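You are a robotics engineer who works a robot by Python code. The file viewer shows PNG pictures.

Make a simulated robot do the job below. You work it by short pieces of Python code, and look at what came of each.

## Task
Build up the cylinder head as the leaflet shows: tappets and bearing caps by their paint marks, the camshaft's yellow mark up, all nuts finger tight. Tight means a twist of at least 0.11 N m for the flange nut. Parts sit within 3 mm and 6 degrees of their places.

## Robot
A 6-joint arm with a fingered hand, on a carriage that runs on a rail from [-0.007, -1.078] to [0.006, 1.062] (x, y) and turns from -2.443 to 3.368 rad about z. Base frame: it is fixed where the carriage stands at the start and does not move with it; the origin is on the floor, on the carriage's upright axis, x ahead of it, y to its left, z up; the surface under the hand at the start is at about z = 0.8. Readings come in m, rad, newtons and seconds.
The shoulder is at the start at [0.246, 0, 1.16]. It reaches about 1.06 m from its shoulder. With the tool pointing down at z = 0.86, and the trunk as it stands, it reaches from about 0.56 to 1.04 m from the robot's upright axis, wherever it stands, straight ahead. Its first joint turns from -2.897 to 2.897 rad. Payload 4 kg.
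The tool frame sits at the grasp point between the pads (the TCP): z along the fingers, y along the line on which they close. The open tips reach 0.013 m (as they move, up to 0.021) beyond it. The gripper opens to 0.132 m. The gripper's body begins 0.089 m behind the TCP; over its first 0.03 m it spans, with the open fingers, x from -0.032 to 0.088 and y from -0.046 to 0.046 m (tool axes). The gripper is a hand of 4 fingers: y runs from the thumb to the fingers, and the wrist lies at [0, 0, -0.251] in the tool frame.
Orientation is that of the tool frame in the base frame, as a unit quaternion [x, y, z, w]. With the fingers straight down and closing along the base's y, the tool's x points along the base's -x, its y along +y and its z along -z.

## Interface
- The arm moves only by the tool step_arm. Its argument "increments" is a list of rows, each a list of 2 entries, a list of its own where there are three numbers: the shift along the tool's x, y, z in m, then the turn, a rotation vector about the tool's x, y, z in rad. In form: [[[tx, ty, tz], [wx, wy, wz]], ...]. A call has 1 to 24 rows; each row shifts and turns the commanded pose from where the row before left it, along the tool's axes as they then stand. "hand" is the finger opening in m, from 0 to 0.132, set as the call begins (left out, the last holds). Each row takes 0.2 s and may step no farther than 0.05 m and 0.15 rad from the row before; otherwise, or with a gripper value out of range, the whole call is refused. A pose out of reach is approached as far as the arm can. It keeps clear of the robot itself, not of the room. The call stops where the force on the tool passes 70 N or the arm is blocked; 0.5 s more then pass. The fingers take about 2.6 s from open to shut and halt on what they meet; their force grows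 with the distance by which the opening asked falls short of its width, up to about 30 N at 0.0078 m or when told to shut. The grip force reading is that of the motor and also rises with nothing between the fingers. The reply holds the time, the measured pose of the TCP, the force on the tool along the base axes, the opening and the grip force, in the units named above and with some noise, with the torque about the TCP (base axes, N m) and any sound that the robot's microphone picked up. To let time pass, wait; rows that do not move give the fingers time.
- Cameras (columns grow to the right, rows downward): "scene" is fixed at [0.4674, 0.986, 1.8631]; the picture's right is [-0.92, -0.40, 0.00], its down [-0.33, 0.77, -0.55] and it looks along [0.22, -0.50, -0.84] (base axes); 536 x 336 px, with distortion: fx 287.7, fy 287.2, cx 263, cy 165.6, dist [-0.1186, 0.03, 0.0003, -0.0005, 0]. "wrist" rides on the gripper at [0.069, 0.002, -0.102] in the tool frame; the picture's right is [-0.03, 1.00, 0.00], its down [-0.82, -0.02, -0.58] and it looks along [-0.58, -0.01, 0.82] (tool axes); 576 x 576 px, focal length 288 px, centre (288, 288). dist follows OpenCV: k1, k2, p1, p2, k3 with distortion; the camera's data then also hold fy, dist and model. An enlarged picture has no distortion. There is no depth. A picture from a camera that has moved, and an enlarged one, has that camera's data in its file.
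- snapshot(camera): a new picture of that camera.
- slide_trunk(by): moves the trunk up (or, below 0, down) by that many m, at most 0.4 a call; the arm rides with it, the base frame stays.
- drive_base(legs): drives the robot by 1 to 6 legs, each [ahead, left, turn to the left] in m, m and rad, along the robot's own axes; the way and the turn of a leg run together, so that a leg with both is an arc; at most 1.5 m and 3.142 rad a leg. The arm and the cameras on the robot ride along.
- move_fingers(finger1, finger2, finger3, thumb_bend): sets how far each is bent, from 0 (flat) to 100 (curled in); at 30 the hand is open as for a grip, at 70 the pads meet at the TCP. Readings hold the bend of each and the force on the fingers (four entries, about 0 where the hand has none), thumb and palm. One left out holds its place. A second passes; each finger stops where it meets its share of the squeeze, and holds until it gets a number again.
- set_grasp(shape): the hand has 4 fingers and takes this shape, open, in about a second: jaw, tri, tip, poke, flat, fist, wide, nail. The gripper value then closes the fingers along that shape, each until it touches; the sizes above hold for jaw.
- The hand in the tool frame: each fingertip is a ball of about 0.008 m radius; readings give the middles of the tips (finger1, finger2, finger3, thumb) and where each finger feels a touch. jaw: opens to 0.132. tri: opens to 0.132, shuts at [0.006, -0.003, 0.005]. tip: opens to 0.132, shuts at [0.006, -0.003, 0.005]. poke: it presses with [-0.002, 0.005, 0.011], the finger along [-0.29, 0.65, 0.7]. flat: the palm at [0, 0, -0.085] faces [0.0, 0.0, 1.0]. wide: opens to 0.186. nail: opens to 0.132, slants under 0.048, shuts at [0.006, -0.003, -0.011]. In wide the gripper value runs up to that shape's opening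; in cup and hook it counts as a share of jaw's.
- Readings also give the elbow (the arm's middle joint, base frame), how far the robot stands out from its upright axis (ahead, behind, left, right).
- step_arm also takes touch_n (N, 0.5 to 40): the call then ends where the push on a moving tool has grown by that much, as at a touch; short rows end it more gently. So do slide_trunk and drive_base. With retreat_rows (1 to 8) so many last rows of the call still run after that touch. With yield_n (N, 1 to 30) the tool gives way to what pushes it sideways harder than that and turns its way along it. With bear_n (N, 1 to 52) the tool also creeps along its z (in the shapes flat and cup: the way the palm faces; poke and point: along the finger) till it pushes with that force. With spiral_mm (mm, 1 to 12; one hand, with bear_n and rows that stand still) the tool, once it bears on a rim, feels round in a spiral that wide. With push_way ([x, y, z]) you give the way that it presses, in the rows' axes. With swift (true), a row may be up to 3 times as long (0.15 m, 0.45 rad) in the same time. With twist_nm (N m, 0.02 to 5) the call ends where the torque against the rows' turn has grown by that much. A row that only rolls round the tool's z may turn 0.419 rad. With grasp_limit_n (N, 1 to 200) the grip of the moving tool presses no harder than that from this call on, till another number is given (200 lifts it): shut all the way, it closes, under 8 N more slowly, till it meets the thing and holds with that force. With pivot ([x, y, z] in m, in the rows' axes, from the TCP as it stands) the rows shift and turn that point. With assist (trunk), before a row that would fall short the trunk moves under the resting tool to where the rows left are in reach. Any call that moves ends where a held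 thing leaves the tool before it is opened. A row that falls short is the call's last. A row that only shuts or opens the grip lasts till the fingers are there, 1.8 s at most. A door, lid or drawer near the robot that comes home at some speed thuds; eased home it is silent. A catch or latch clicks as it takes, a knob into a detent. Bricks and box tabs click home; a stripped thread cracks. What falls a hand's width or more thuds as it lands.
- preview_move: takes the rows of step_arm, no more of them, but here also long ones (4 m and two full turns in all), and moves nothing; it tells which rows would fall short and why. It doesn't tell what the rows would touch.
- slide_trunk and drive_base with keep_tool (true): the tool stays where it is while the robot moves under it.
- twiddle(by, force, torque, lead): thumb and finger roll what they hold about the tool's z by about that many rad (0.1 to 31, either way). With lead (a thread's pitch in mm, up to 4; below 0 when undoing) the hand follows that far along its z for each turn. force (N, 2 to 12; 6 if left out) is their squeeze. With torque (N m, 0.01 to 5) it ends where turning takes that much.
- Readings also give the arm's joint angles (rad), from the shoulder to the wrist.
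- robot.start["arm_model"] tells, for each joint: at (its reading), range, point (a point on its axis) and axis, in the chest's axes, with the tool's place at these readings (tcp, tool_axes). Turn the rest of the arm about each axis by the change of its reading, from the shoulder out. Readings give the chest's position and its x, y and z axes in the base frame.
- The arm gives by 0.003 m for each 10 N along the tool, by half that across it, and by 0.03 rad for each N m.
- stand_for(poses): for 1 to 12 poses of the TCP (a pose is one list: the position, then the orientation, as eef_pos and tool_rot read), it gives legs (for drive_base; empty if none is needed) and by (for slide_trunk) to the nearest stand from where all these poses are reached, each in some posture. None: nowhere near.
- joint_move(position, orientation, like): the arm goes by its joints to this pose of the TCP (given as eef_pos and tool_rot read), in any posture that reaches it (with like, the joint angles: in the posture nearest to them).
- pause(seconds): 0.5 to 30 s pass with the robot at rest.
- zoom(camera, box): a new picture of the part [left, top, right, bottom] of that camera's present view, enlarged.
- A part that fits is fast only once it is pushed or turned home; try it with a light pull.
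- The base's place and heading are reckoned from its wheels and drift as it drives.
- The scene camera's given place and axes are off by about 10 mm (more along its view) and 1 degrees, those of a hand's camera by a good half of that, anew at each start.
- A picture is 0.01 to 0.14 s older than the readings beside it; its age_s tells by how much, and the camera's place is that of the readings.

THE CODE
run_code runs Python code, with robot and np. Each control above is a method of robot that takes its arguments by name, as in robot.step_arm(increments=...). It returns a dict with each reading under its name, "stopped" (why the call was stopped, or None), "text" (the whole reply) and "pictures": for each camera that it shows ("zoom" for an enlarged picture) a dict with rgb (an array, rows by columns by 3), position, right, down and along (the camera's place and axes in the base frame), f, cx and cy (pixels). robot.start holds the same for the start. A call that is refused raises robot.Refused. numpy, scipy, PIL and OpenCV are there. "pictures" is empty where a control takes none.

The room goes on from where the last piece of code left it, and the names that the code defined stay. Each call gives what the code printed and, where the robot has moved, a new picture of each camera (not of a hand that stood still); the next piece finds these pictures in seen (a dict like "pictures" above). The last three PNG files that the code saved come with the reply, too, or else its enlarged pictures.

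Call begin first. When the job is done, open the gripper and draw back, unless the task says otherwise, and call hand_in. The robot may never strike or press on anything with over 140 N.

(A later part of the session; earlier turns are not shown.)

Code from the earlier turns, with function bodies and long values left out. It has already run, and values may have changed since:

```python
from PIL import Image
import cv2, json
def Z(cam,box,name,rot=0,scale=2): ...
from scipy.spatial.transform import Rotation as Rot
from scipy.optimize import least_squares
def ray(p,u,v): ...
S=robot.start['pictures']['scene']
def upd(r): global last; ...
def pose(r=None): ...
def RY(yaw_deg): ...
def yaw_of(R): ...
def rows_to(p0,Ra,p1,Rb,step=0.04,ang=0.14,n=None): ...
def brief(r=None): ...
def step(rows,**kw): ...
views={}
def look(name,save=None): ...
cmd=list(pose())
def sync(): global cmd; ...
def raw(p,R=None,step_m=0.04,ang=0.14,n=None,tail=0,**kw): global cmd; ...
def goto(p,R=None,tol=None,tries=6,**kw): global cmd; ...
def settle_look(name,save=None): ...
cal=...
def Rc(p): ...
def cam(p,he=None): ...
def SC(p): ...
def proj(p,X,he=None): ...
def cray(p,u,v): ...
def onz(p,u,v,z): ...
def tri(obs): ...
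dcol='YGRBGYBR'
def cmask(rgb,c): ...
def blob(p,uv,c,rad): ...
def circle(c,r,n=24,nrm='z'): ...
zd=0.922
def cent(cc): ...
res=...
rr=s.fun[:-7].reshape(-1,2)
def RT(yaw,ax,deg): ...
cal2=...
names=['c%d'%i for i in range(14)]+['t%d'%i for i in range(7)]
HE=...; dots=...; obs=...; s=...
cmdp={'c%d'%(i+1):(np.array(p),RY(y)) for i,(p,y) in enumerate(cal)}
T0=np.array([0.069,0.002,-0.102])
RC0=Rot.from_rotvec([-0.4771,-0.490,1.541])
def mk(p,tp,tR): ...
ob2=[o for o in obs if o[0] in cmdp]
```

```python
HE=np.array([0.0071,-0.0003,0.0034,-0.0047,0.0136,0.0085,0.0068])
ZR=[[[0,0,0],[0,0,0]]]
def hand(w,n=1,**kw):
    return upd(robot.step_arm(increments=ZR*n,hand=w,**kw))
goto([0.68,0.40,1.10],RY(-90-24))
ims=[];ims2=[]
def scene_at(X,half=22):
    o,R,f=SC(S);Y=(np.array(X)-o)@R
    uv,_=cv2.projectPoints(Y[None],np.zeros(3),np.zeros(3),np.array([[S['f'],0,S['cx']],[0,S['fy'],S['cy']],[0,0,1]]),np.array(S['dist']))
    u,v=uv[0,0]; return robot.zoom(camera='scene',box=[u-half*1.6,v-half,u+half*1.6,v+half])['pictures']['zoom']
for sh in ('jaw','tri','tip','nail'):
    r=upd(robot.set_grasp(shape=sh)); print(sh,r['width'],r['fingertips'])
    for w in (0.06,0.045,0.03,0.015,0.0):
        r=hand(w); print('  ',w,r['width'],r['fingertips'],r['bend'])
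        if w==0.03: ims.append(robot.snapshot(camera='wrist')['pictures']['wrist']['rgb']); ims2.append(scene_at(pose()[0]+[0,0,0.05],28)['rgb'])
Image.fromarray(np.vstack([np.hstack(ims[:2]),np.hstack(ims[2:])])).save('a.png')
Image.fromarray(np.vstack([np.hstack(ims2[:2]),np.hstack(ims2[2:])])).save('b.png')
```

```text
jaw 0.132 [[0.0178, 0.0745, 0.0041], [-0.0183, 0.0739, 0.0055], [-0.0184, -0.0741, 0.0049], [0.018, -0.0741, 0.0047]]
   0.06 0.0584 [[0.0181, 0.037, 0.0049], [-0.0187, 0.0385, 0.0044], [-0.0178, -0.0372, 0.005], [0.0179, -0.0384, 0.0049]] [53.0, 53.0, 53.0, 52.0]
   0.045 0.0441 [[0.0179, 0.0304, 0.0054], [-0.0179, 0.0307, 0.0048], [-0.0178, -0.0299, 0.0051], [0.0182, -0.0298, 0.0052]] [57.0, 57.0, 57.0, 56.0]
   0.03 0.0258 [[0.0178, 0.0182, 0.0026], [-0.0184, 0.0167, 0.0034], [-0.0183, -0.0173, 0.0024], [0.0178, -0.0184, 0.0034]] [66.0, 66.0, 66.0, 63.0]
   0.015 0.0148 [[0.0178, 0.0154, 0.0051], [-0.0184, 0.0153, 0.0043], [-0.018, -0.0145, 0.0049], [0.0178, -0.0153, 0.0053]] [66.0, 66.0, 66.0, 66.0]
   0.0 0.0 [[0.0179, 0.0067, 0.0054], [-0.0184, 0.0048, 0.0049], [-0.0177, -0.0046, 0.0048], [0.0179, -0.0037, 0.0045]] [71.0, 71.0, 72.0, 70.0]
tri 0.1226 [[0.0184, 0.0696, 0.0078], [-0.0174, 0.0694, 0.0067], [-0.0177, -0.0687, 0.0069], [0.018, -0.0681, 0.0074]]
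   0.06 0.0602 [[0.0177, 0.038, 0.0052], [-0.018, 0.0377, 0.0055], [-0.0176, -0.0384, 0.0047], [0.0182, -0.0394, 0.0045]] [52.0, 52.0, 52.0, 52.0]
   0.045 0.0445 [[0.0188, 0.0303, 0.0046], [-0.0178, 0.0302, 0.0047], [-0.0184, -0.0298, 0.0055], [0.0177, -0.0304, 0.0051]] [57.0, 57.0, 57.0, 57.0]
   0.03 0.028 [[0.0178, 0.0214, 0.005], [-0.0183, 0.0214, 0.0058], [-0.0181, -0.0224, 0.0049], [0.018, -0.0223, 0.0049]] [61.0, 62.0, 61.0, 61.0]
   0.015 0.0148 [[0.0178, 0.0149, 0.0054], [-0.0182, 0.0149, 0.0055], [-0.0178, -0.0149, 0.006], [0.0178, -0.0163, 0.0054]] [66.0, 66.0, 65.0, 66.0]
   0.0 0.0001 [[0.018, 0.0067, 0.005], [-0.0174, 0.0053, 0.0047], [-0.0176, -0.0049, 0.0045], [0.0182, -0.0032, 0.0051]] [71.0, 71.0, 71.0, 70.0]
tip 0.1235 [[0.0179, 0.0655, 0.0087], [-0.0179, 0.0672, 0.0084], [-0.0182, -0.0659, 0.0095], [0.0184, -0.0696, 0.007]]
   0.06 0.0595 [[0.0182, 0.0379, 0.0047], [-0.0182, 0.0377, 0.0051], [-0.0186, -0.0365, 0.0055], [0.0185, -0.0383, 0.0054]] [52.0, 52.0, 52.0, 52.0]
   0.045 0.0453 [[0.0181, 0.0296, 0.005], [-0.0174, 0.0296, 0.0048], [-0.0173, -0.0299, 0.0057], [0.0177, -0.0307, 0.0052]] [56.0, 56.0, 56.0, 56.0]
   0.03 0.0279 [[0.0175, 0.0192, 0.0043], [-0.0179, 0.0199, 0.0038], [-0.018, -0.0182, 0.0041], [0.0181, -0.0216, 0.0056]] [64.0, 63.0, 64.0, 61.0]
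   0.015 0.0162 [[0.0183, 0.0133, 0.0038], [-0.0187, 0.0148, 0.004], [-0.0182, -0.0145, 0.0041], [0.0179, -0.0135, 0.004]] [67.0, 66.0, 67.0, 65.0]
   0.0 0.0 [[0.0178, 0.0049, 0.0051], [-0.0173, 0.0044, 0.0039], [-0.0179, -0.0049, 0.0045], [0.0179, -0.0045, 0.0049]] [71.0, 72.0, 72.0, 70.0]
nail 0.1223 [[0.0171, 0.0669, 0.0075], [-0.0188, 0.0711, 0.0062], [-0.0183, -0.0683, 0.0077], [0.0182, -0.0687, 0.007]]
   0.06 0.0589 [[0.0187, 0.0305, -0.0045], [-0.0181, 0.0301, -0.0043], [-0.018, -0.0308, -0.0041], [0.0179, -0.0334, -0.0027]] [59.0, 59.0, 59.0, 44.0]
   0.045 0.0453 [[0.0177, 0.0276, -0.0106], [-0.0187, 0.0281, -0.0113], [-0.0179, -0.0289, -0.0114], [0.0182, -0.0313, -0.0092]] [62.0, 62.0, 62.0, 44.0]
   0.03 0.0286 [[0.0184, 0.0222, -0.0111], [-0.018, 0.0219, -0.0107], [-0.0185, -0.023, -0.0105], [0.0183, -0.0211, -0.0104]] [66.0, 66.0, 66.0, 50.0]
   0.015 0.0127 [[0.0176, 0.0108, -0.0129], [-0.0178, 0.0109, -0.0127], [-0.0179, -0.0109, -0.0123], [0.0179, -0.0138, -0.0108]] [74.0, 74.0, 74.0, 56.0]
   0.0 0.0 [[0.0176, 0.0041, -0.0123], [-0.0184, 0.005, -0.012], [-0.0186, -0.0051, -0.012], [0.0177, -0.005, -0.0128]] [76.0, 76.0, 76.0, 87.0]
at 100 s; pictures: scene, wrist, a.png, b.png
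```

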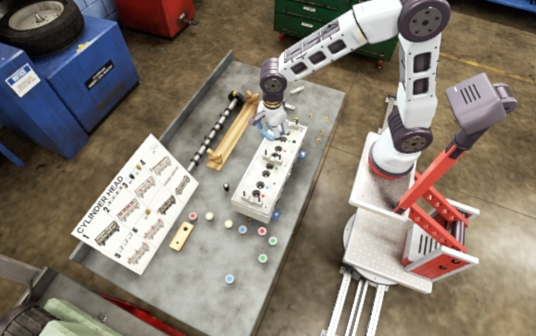

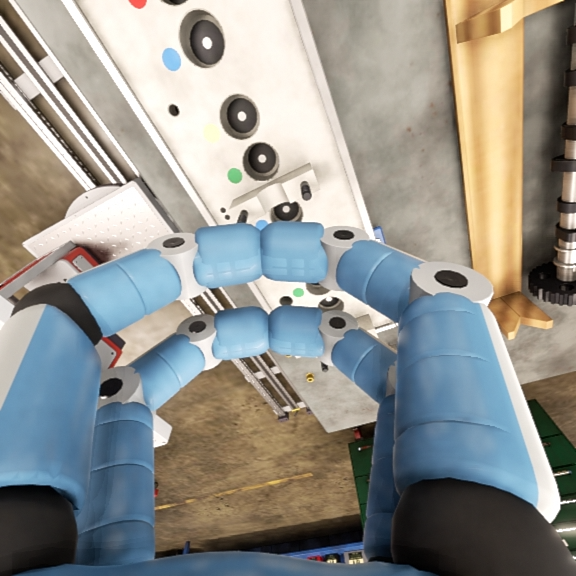

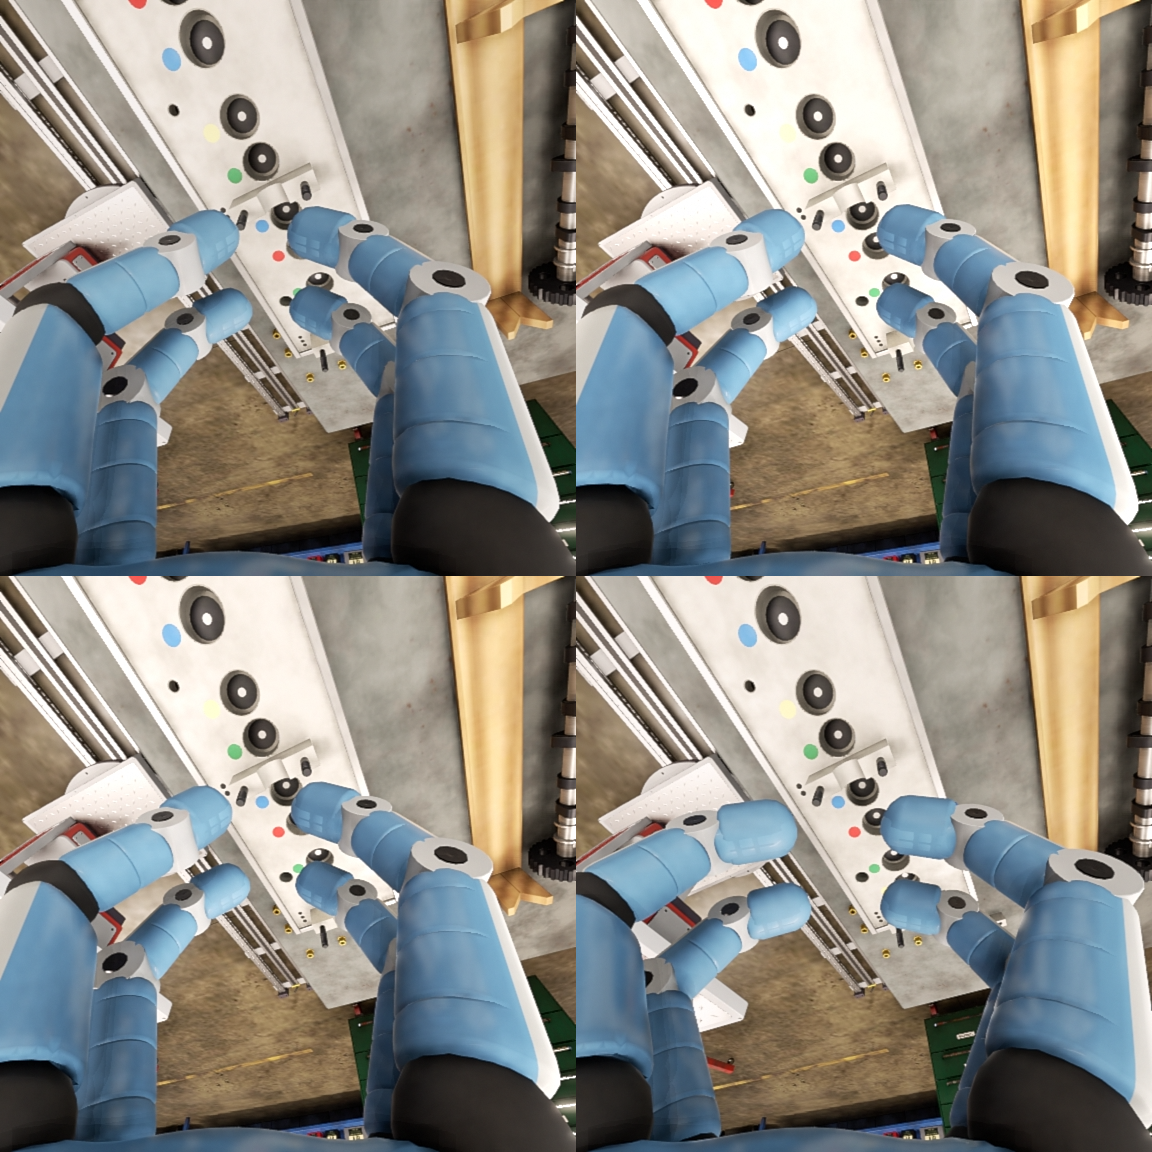

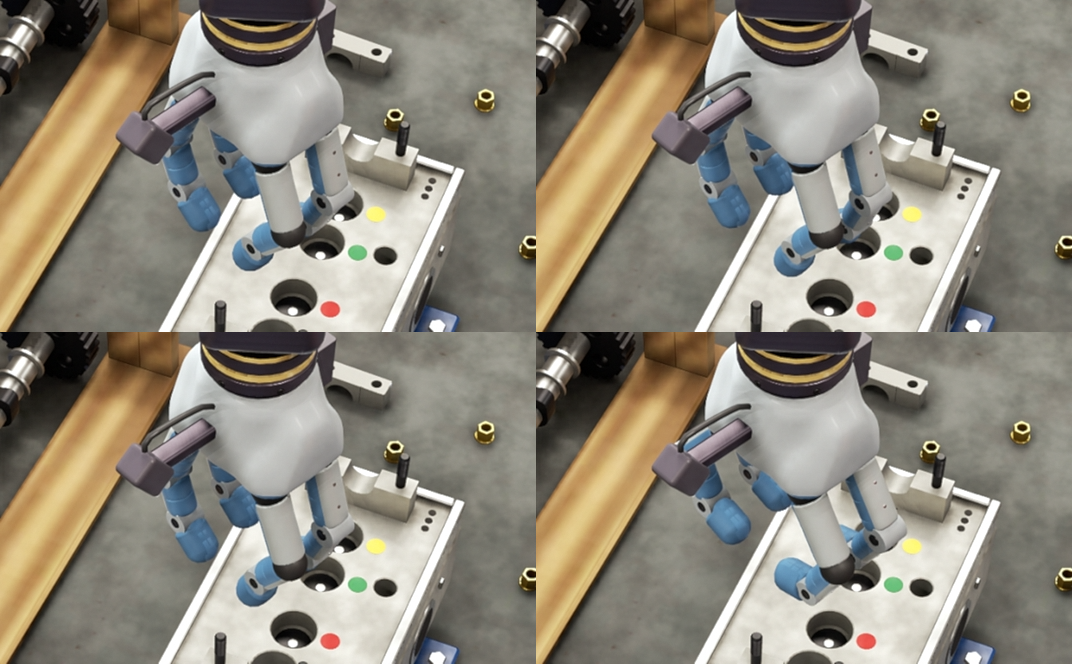

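```python
upd(robot.set_grasp(shape='jaw')); hand(0.132)
def zoomat(X,half=50,name=None,save=None,scale=1.5):
    p0=robot.snapshot(camera='wrist')['pictures']['wrist']
    u,v=proj(p0,X)[0]
    u=min(max(u,half),576-half);v=min(max(v,half),576-half)
    p=robot.zoom(camera='wrist',box=[u-half,v-half,u+half,v+half])['pictures']['zoom']; p['tcp']=pose(); p['cmd']=(cmd[0].copy(),cmd[1])
    if name: views[name]=p
    if save: Image.fromarray(p['rgb']).resize((int(576*scale),int(576*scale)),Image.LANCZOS).save(save)
    return p
goto([0.70,0.39,1.03],RY(0),tol=0.001); upd(robot.pause(seconds=0.5)); brief()
p=zoomat([0.675,0.388,0.93],half=110,name='h1',save='a.png',scale=2); print({k:v for k,v in p.items() if k not in('rgb','tcp','cmd')})
goto([0.68,0.47,1.03],RY(-90)); upd(robot.pause(seconds=0.5)); brief()
p=zoomat([0.675,0.42,0.93],half=110,name='h2',save='b.png',scale=2)
```

```text
p [0.6998 0.3898 1.0297] yaw -0.2 z [ 0.004 -0.004 -1.   ] F [1.1, 0.4, -1.0] T [0.01, -0.02, -0.01] w 0.1316 g 0.1 stop None
{'position': array([0.6314, 0.3915, 1.1307]), 'right': array([ 0.0288,  0.9996, -0.0026]), 'down': array([ 0.8144, -0.022 ,  0.5799]), 'along': array([ 0.5796, -0.0187, -0.8147]), 'f': 753.2, 'cx': 337.5, 'cy': 621.3, 'age_s': 0.042}
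p [0.6798 0.4694 1.0295] yaw -90.0 z [-0.006 -0.006 -1.   ] F [0.3, 0.4, 0.4] T [0.01, -0.01, -0.01] w 0.1316 g 0.1 stop None
at 110 s; pictures: scene, wrist, a.png, b.png
```

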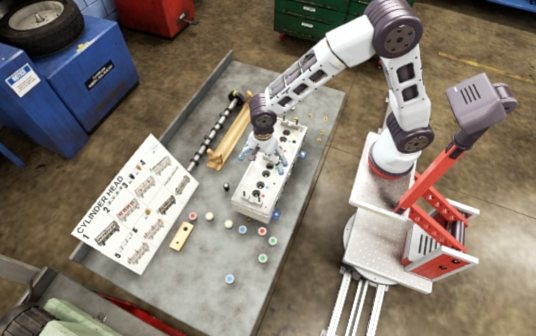

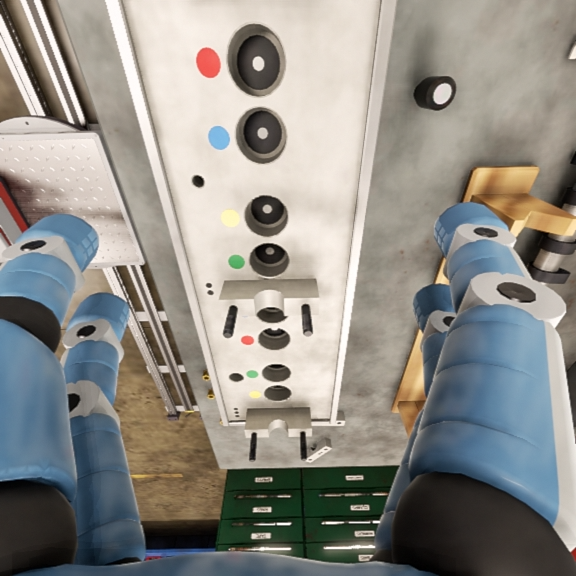

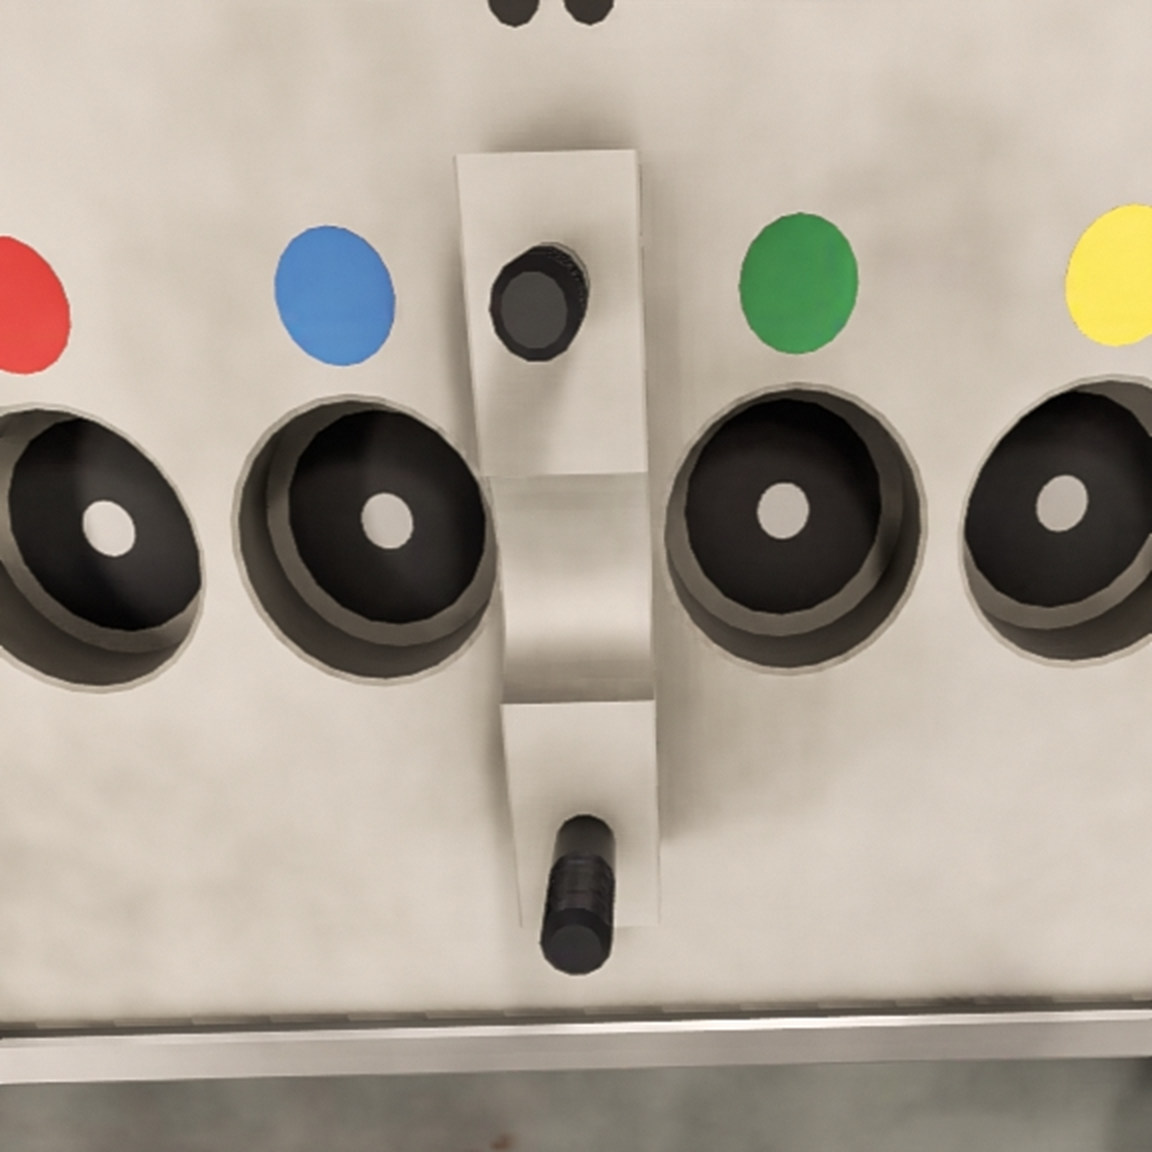

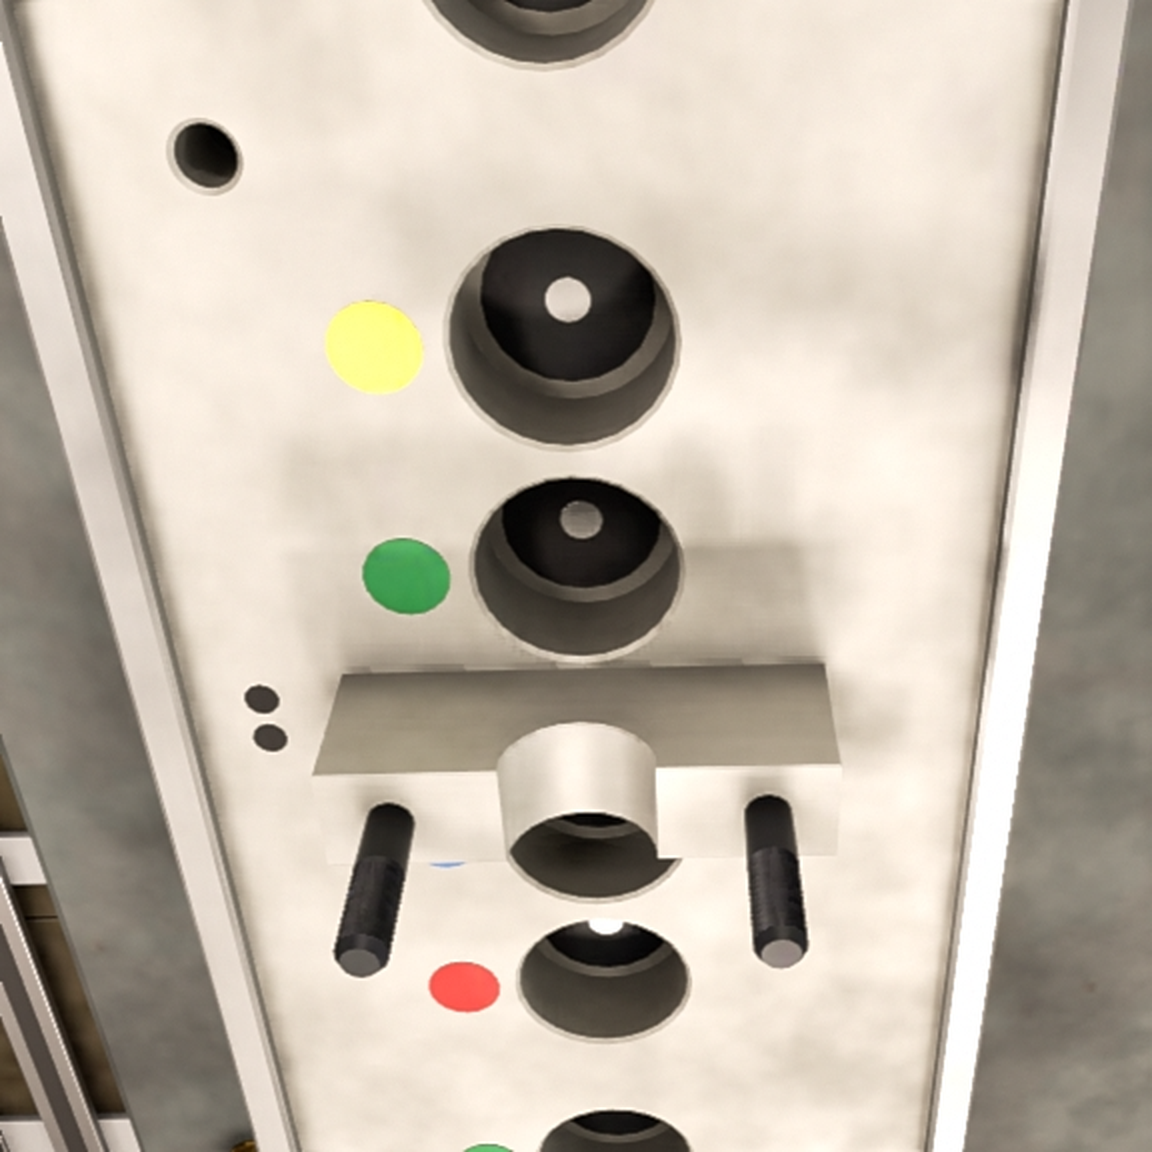

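```python
obs=[(n,j,u+0.5,v+0.5,a) for n,j,u,v,a in obs]
# bundle fit with a per-view pose error (prior 0.7 mm, 1.5 mrad)
vn=sorted(set(o[0] for o in obs))
def shifted(p,d):
    q=dict(p);q['position']=p['position']+d[:3];M=Rot.from_rotvec(d[3:]).as_matrix()@Rc(p);q['right'],q['down'],q['along']=M.T;return q
oy=np.array([-.157,-.119,-.065,-.027,.027,.065,.119,.157])
def headpts(h,L):
    return Rot.from_euler('z',h[3]).apply(np.atleast_2d(L))+h[:3]
def res3(x):
    he=x[:7];h=x[7:11];D=headpts(h,np.column_stack([0*oy,oy,0*oy]));dv=x[11:].reshape(-1,6)
    V={n:shifted(views[n],dv[i]) for i,n in enumerate(vn)}
    return np.concatenate([(cent(proj(V[n],circle(D[j],0.0066),he))[0]-[u,v])/0.15 for n,j,u,v,_ in obs]+[(dv/np.array([.0007]*3+[.0015]*3)).ravel(),he/np.array([.006]*3+[.01]*3+[.005])])
s=least_squares(res3,np.r_[HE,0.646,0.388,0.919,-0.005,np.zeros(6*len(vn))],x_scale=0.001)
HE=s.x[:7];hd=s.x[7:11];print(HE,hd,np.std(s.fun[:2*len(obs)])*0.15,s.x[11:].reshape(-1,6).std(0))
cov=np.linalg.inv(s.jac.T@s.jac);print(np.sqrt(np.diag(cov))[:11])
dots=headpts(hd,np.column_stack([0*oy,oy,0*oy]))
def refine(p,verbose=False):
    """shift the camera so the dots fall where they are seen"""
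    ob=[]
    for j in range(8):
        o,R,f=cam(p)
        if (dots[j]-o)@R[:,2]<0.05: continue
        uv,ar=cent(proj(p,circle(dots[j],0.0066)))
        b=blob(p,uv,dcol[j],np.sqrt(ar)*1.2+4)
        if b is not None and abs(b[2]/ar-1)<0.12: ob.append((j,b[0]+.5,b[1]+.5))
    if not ob: print('no dots'); return p
    k=p['f']/287.7
    def rs(d):
        q=shifted(p,d)
        return np.concatenate([(cent(proj(q,circle(dots[j],0.0066)))[0]-[u,v])/(0.15*k**.5) for j,u,v in ob]+[d/np.array([.0008]*3+[.0015]*3)])
    s=least_squares(rs,np.zeros(6),x_scale=0.001)
    if verbose: print('dots',len(ob),s.x*1000,np.std(s.fun))
    q=shifted(p,s.x);q['d']=s.x;return q
h1=refine(views['h1'],1);h2=refine(views['h2'],1)
def loc(X): return Rot.from_euler('z',-hd[3]).apply(np.array(X)-hd[:3])
T=lambda *a: loc(tri([(p,u/2,v/2) for p,u,v in a]))*1000
print('stud near top',T((h1,533,310),(h2,361,962)),'far top',T((h1,576,946),(h2,782,953)))
print('ped corners',T((h1,637,149),(h2,314,775)),T((h1,648,473),(h2,497,772)),T((h1,654,700),(h2,656,767)),T((h1,502,704),(h2,658,858)),T((h1,660,924),(h2,839,765)))
print('valve tops',T((h1,784,511),(h2,581,520)),T((h1,1062,503),(h2,568,299)))
O=lambda p,u,v,z=0: loc(onz(p,u/2,v/2,hd[2]+z))*1000
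print('bore rim',O(h1,665,530),O(h1,927,520),O(h1,797,383),O(h1,792,675))
print('bore rim',O(h2,445,335),O(h2,681,340),O(h2,562,226),O(h2,568,450))
print('small hole',O(h2,167,152),O(h2,243,160),O(h2,203,118),O(h2,209,196),O(h2,206,156), 'inner',O(h2,174,152),O(h2,238,158))
print('rim',O(h1,576,1020),O(h2,120,500),O(h2,1000,500))
```

```text
[ 0.0067  0.      0.0049 -0.0019  0.0151  0.0079  0.0023] [ 0.6463  0.3881  0.9195 -0.0053] 0.09358198036334327 [0.0004 0.0004 0.0005 0.0007 0.0005 0.0007]
[0.0003 0.0005 0.0007 0.0009 0.0012 0.0015 0.0017 0.0002 0.0002 0.0007 0.0018]
dots 2 [ 0.0069 -0.0439  0.0108 -0.024  -0.0058 -0.174 ] 0.04810216814875429
dots 3 [-0.8582  0.0308 -0.3492  0.354   0.5919  0.0984] 0.40808225985707486
stud near top [-2.0037 -0.2294 57.6554] far top [55.8797 -0.0582 57.7858]
ped corners [-12.8522   8.6918  26.8552] [15.0624  8.9513 27.5449] [38.9741  8.8968 27.1058] [38.8401 -8.7882 27.5974] [66.5576  8.8743 27.6399]
valve tops [ 26.923   27.0586 -17.4591] [ 26.9432  64.9669 -17.9523]
bore rim [25.7468 10.7417  0.    ] [25.3786 43.7683  0.    ] [ 9.9138 26.9896  0.    ] [43.8857 27.1963  0.    ]
bore rim [10.3169 66.694   0.    ] [44.0013 65.1832  0.    ] [27.9645 81.8713  0.    ] [26.795  48.3317  0.    ]
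small hole [-23.7933  92.8114   0.    ] [-13.9349  91.5679   0.    ] [-18.1703  97.0244   0.    ] [-19.3799  86.9462   0.    ] [-18.7406  92.1879   0.    ] inner [-22.8682  92.7919   0.    ] [-14.5501  91.8404   0.    ]
rim [94.0615 -4.5515  0.    ] [-41.933   41.6195   0.    ] [92.6352 38.3564  0.    ]
at 110 s; pictures: none, as the robot has not moved
```

```python
def L2W(x,y,z): return headpts(hd,np.array([x+27.0,y,z])/1000)[0]
def W2L(X): return loc(X)*1000-[27.0,0,0]
def draw(p,curves,save,scale=2,crop=None):
    im=cv2.resize(p['rgb'],None,fx=scale,fy=scale,interpolation=cv2.INTER_CUBIC).copy()
    for c in curves:
        col=(255,0,255)
        if isinstance(c,tuple): c,col=c
        uv=proj(p,c)*scale-0.5
        if len(uv)==1: cv2.drawMarker(im,tuple(np.round(uv[0]).astype(int).tolist()),col,cv2.MARKER_CROSS,12,1)
        else: cv2.polylines(im,[np.round(uv*16).astype(np.int32)],True,col,1,cv2.LINE_AA,4)
    if save: Image.fromarray(im).save(save)
    return im
py=[-190,0,190]
def headmodel():
    C=[circle(L2W(0,y*1000,0),0.0165) for y in oy]
    for y in py:
        C.append(np.array([L2W(a,y+b,27.3) for a,b in[(-40,-9),(40,-9),(40,9),(-40,9)]]))
        for x in(-29,29): C.append(circle(L2W(x,y,57.7),0.003))
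    C+= [circle(L2W(-46,92,0),0.005),circle(L2W(-46,-119,0),0.008)]
    return C
goto([0.69,0.25,1.035],RY(0)); upd(robot.pause(seconds=0.5))
p=zoomat(L2W(-10,-155,20),half=125,name='h3'); h3=refine(p,1); draw(h3,headmodel(),'a.png',1.75)
goto([0.69,0.53,1.035],RY(0)); upd(robot.pause(seconds=0.5))
p=zoomat(L2W(-10,155,20),half=125,name='h4'); h4=refine(p,1); draw(h4,headmodel(),'b.png',1.75);
```

```text
dots 2 [-0.3462  0.2889  0.6423  0.1162  0.2106  0.8954] 0.4518184848491874
dots 2 [-0.5321  1.1188  0.4658  0.8365  0.3636 -0.0384] 0.5357016223790638
at 116 s; pictures: scene, wrist, a.png, b.png
```

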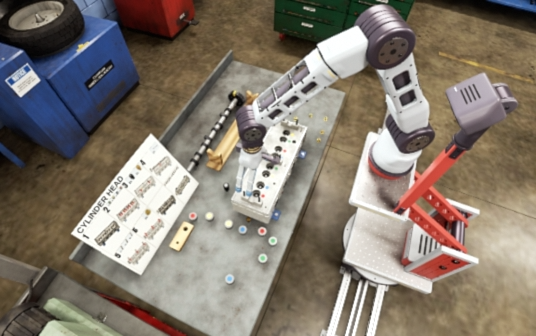

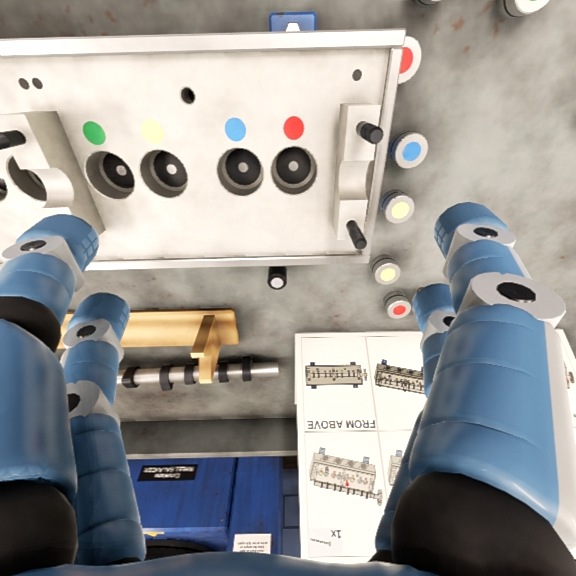

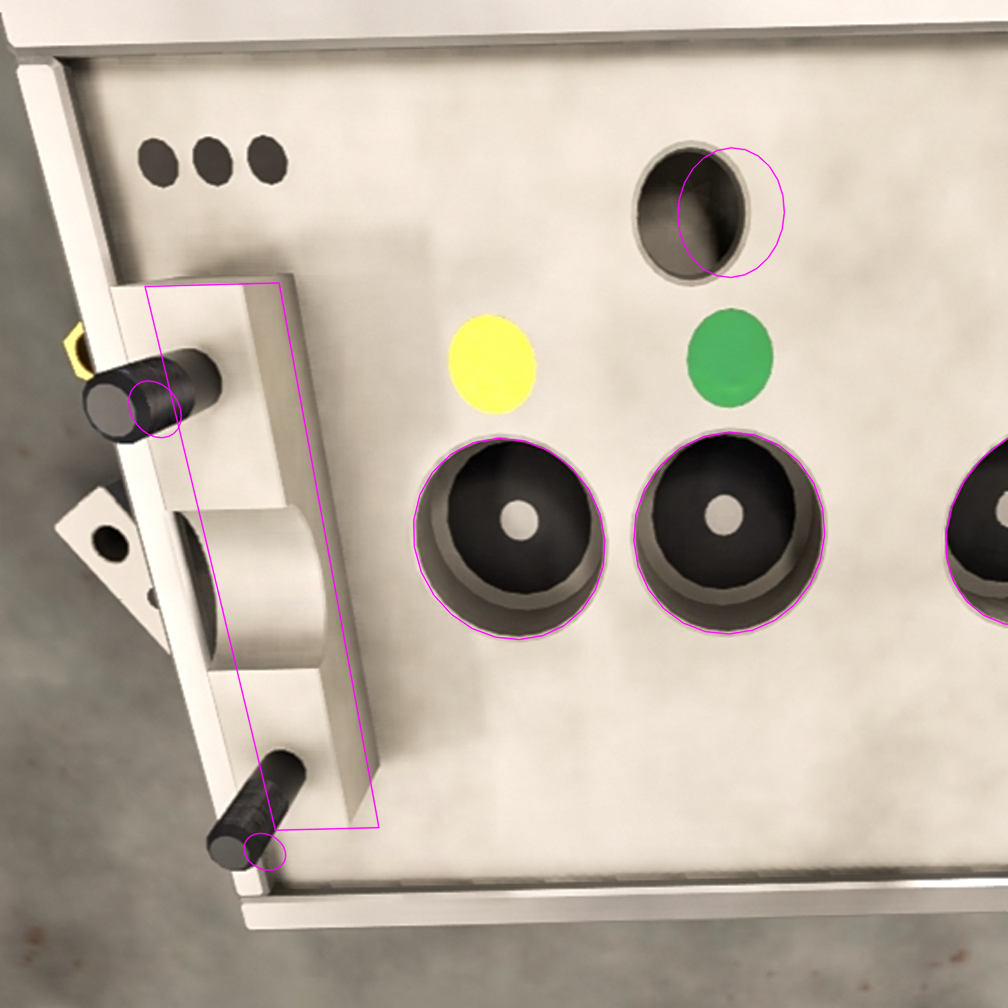

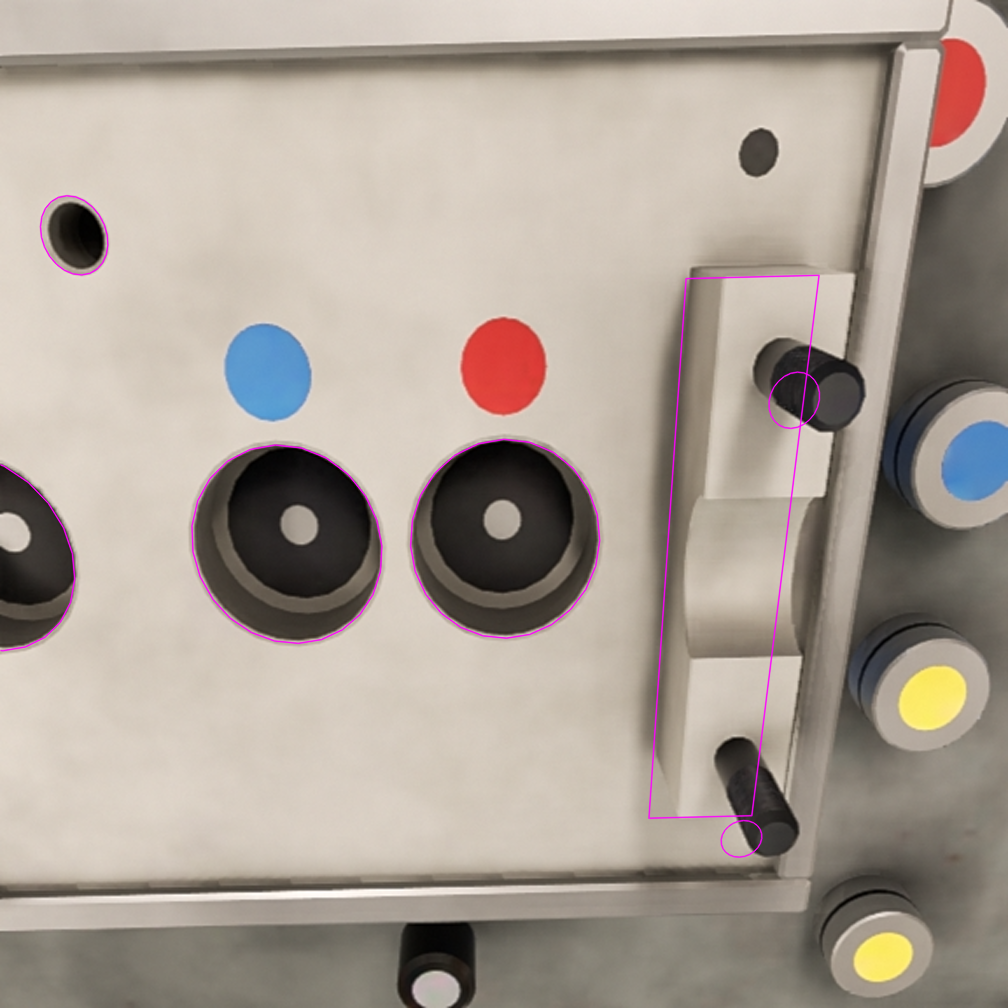

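```python
O=lambda p,u,v,z=0,s=1.75: W2L(onz(p,u/s,v/s,hd[2]+z/1000))
print(O(h3,109,409,57.7),O(h3,228,852,57.7),O(h4,841,398,57.7),O(h4,776,838,57.7))
print(O(h3,112,287,27.3),O(h3,243,285,27.3),O(h4,723,276,27.3),O(h4,854,273,27.3))
print('big',O(h3,631,212),O(h3,751,215),O(h3,688,141),O(h3,693,286),O(h3,691,213),'in',O(h3,637,212),O(h3,745,215))
print('rim',O(h3,500,40),O(h3,500,890),O(h3,600,920,5),O(h4,870,200),O(h4,905,300,5))
py=[-195,0,195]
goto([0.66,0.68,1.05],RY(0)); settle_look('p1','a.png'); brief()
goto([0.80,0.66,1.05],RY(-30)); settle_look('p2'); brief()
goto([0.70,0.74,1.03],RY(-90)); settle_look('p3','b.png'); brief()
```

```text
[ -29.1983 -195.3887   57.7   ] [  28.852  -195.3838   57.7   ] [-29.1536 195.5633  57.7   ] [ 28.9707 195.1124  57.7   ]
[ -40.0487 -203.4208   27.3   ] [ -39.8779 -185.8788   27.3   ] [-40.1972 185.9765  27.3   ] [-40.1634 203.7065  27.3   ]
big [ -46.6231 -134.0025    0.    ] [ -45.8542 -116.0035    0.    ] [ -54.9351 -125.338     0.    ] [ -37.018  -124.8232    0.    ] [ -46.3007 -125.0124    0.    ] in [ -46.6032 -133.1038    0.    ] [ -45.8742 -116.9051    0.    ]
rim [ -66.7908 -151.4819    0.    ] [  67.7033 -165.9289    0.    ] [  72.5369 -145.3615    5.    ] [-47.9903 212.3744   0.    ] [-35.2991 218.4909   5.    ]
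p [0.6591 0.6787 1.0491] yaw -0.1 z [-0.004 -0.002 -1.   ] F [0.2, -0.4, 0.6] T [-0.02, 0.0, 0.01] w 0.1316 g 0.1 stop None
p [0.799  0.6585 1.0493] yaw -30.0 z [ 0.001  0.002 -1.   ] F [-0.3, -0.8, 0.1] T [-0.03, 0.01, 0.01] w 0.1316 g 0.0 stop None
p [0.6996 0.7402 1.0303] yaw -90.1 z [-0.001 -0.001 -1.   ] F [0.6, -0.6, -0.2] T [-0.03, 0.04, 0.02] w 0.1316 g 0.0 stop None
at 122 s; pictures: scene, wrist, a.png, b.png
```

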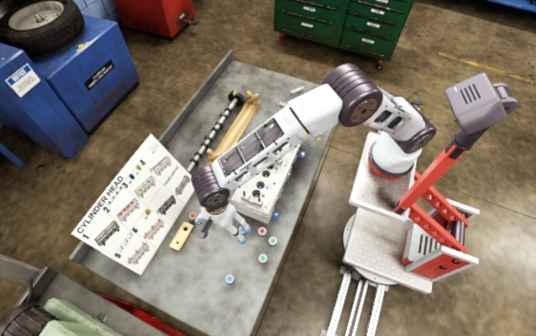

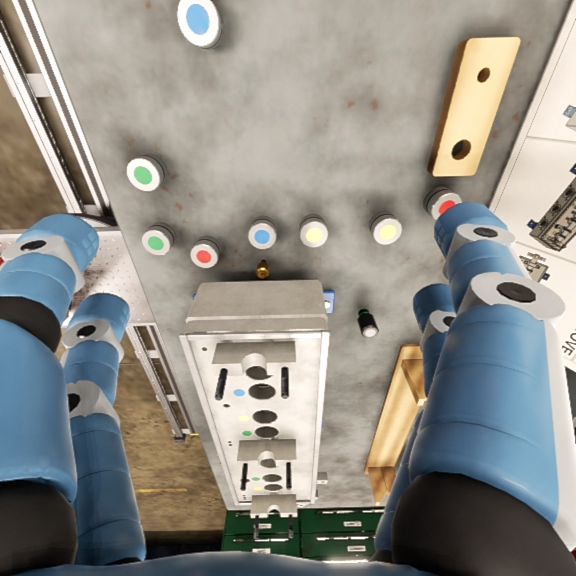

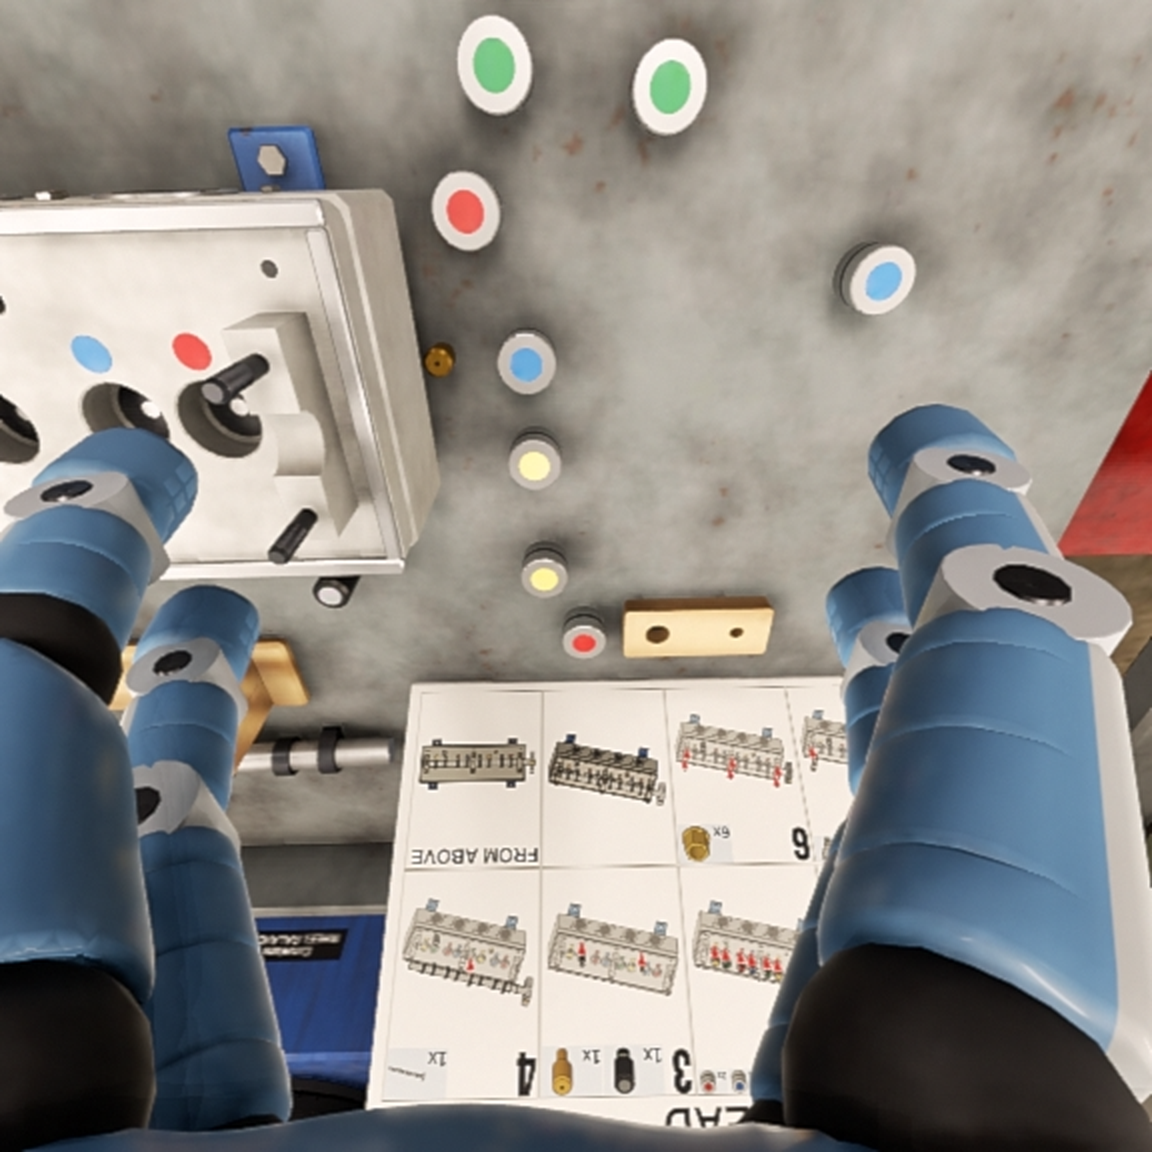

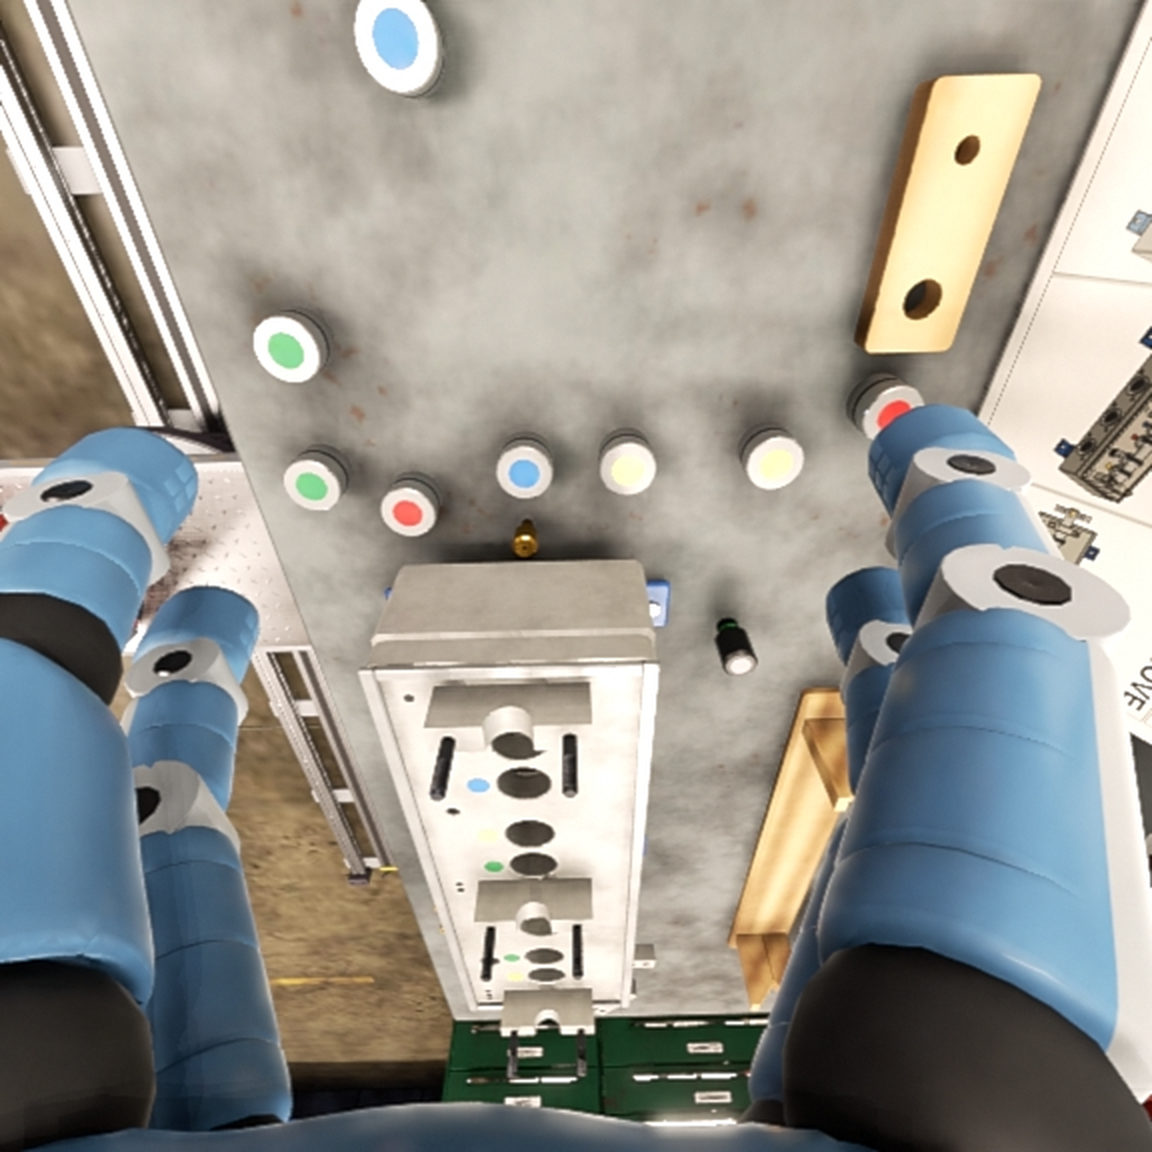

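```python
p1,p2,p3=views['p1'],views['p2'],views['p3']
tap={}
pix=dict(G1=((494,65),(311,486)),G2=((670,87),(286,350)),R1=((465,211),(407,513)),B1=((526,365),(523,473)),Y1=((534,466),(628,469)),Y2=((544,579),(775,464)),R2=((584,643),(895,413)),B2=((883,281),(395,38)))
for k,(a,b) in pix.items():
    X=tri([(p1,a[0]/2,a[1]/2),(p3,b[0]/2,b[1]/2)])
    ob=[]
    for p in(p1,p2,p3):
        uv,ar=cent(proj(p,circle(X,0.009))); b=blob(p,uv,k[0],np.sqrt(ar)*1.2+3)
        if b is not None and abs(b[2]/ar-1)<0.25: ob.append((p,b[0]+.5,b[1]+.5))
    if len(ob)>1: X=tri(ob)
    tap[k]=X; print(k,X,len(ob))
brass=tri([(p1,439/2,363/2),(p3,525.5/2,546/2)]);black=tri([(p1,330/2,594/2),(p3,740/2,662/2)])
print(brass,black,W2L(brass),W2L(black))
print('bolt',tri([(p1,272/2,160/2),(views['c0'],328.5,69)]))
print('head corner bottom',tri([(p1,387/2,191/2),(p3,400/2,567/2)]),tri([(p1,439/2,478/2),(p3,641/2,561/2)]),'top',tri([(p1,325/2,203/2),(p3,360/2,672/2)]),tri([(p1,404/2,572/2),(p3,659/2,666/2)]))
print('leaflet',tri([(p1,412/2,685/2),(views['c0'],314,346.5)]),'wood',tri([(p1,657/2,634/2),(p3,922/2,299/2)]))
zoomat(brass-[0,0.00,0.01],48,'zb','a.png');zoomat(black-[0,0,0.02],48,'zk','b.png');
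```

```text
G1 [0.5576 0.6578 0.8224] 2
G2 [0.5668 0.733  0.8225] 2
R1 [0.6095 0.6385 0.8226] 2
B1 [0.6808 0.6624 0.8232] 3
Y1 [0.7396 0.6624 0.824 ] 3
Y2 [0.8248 0.6638 0.8224] 3
R2 [0.8841 0.6898 0.8239] 2
B2 [0.6452 0.8469 0.8225] 2
[0.6781 0.6151 0.8252] [0.8214 0.5211 0.8365] [  3.5655 227.1388 -94.3377] [147.3881 133.9096 -83.0767]
bolt [0.5872 0.5484 0.8111]
head corner bottom [0.6001 0.6053 0.8302] [0.7485 0.602  0.8232] top [0.602  0.6081 0.9232] [0.748  0.6048 0.9221]
leaflet [0.9399 0.5462 0.8068] wood [0.8883 0.7461 0.8098]
at 122 s; pictures: a.png, b.png
```

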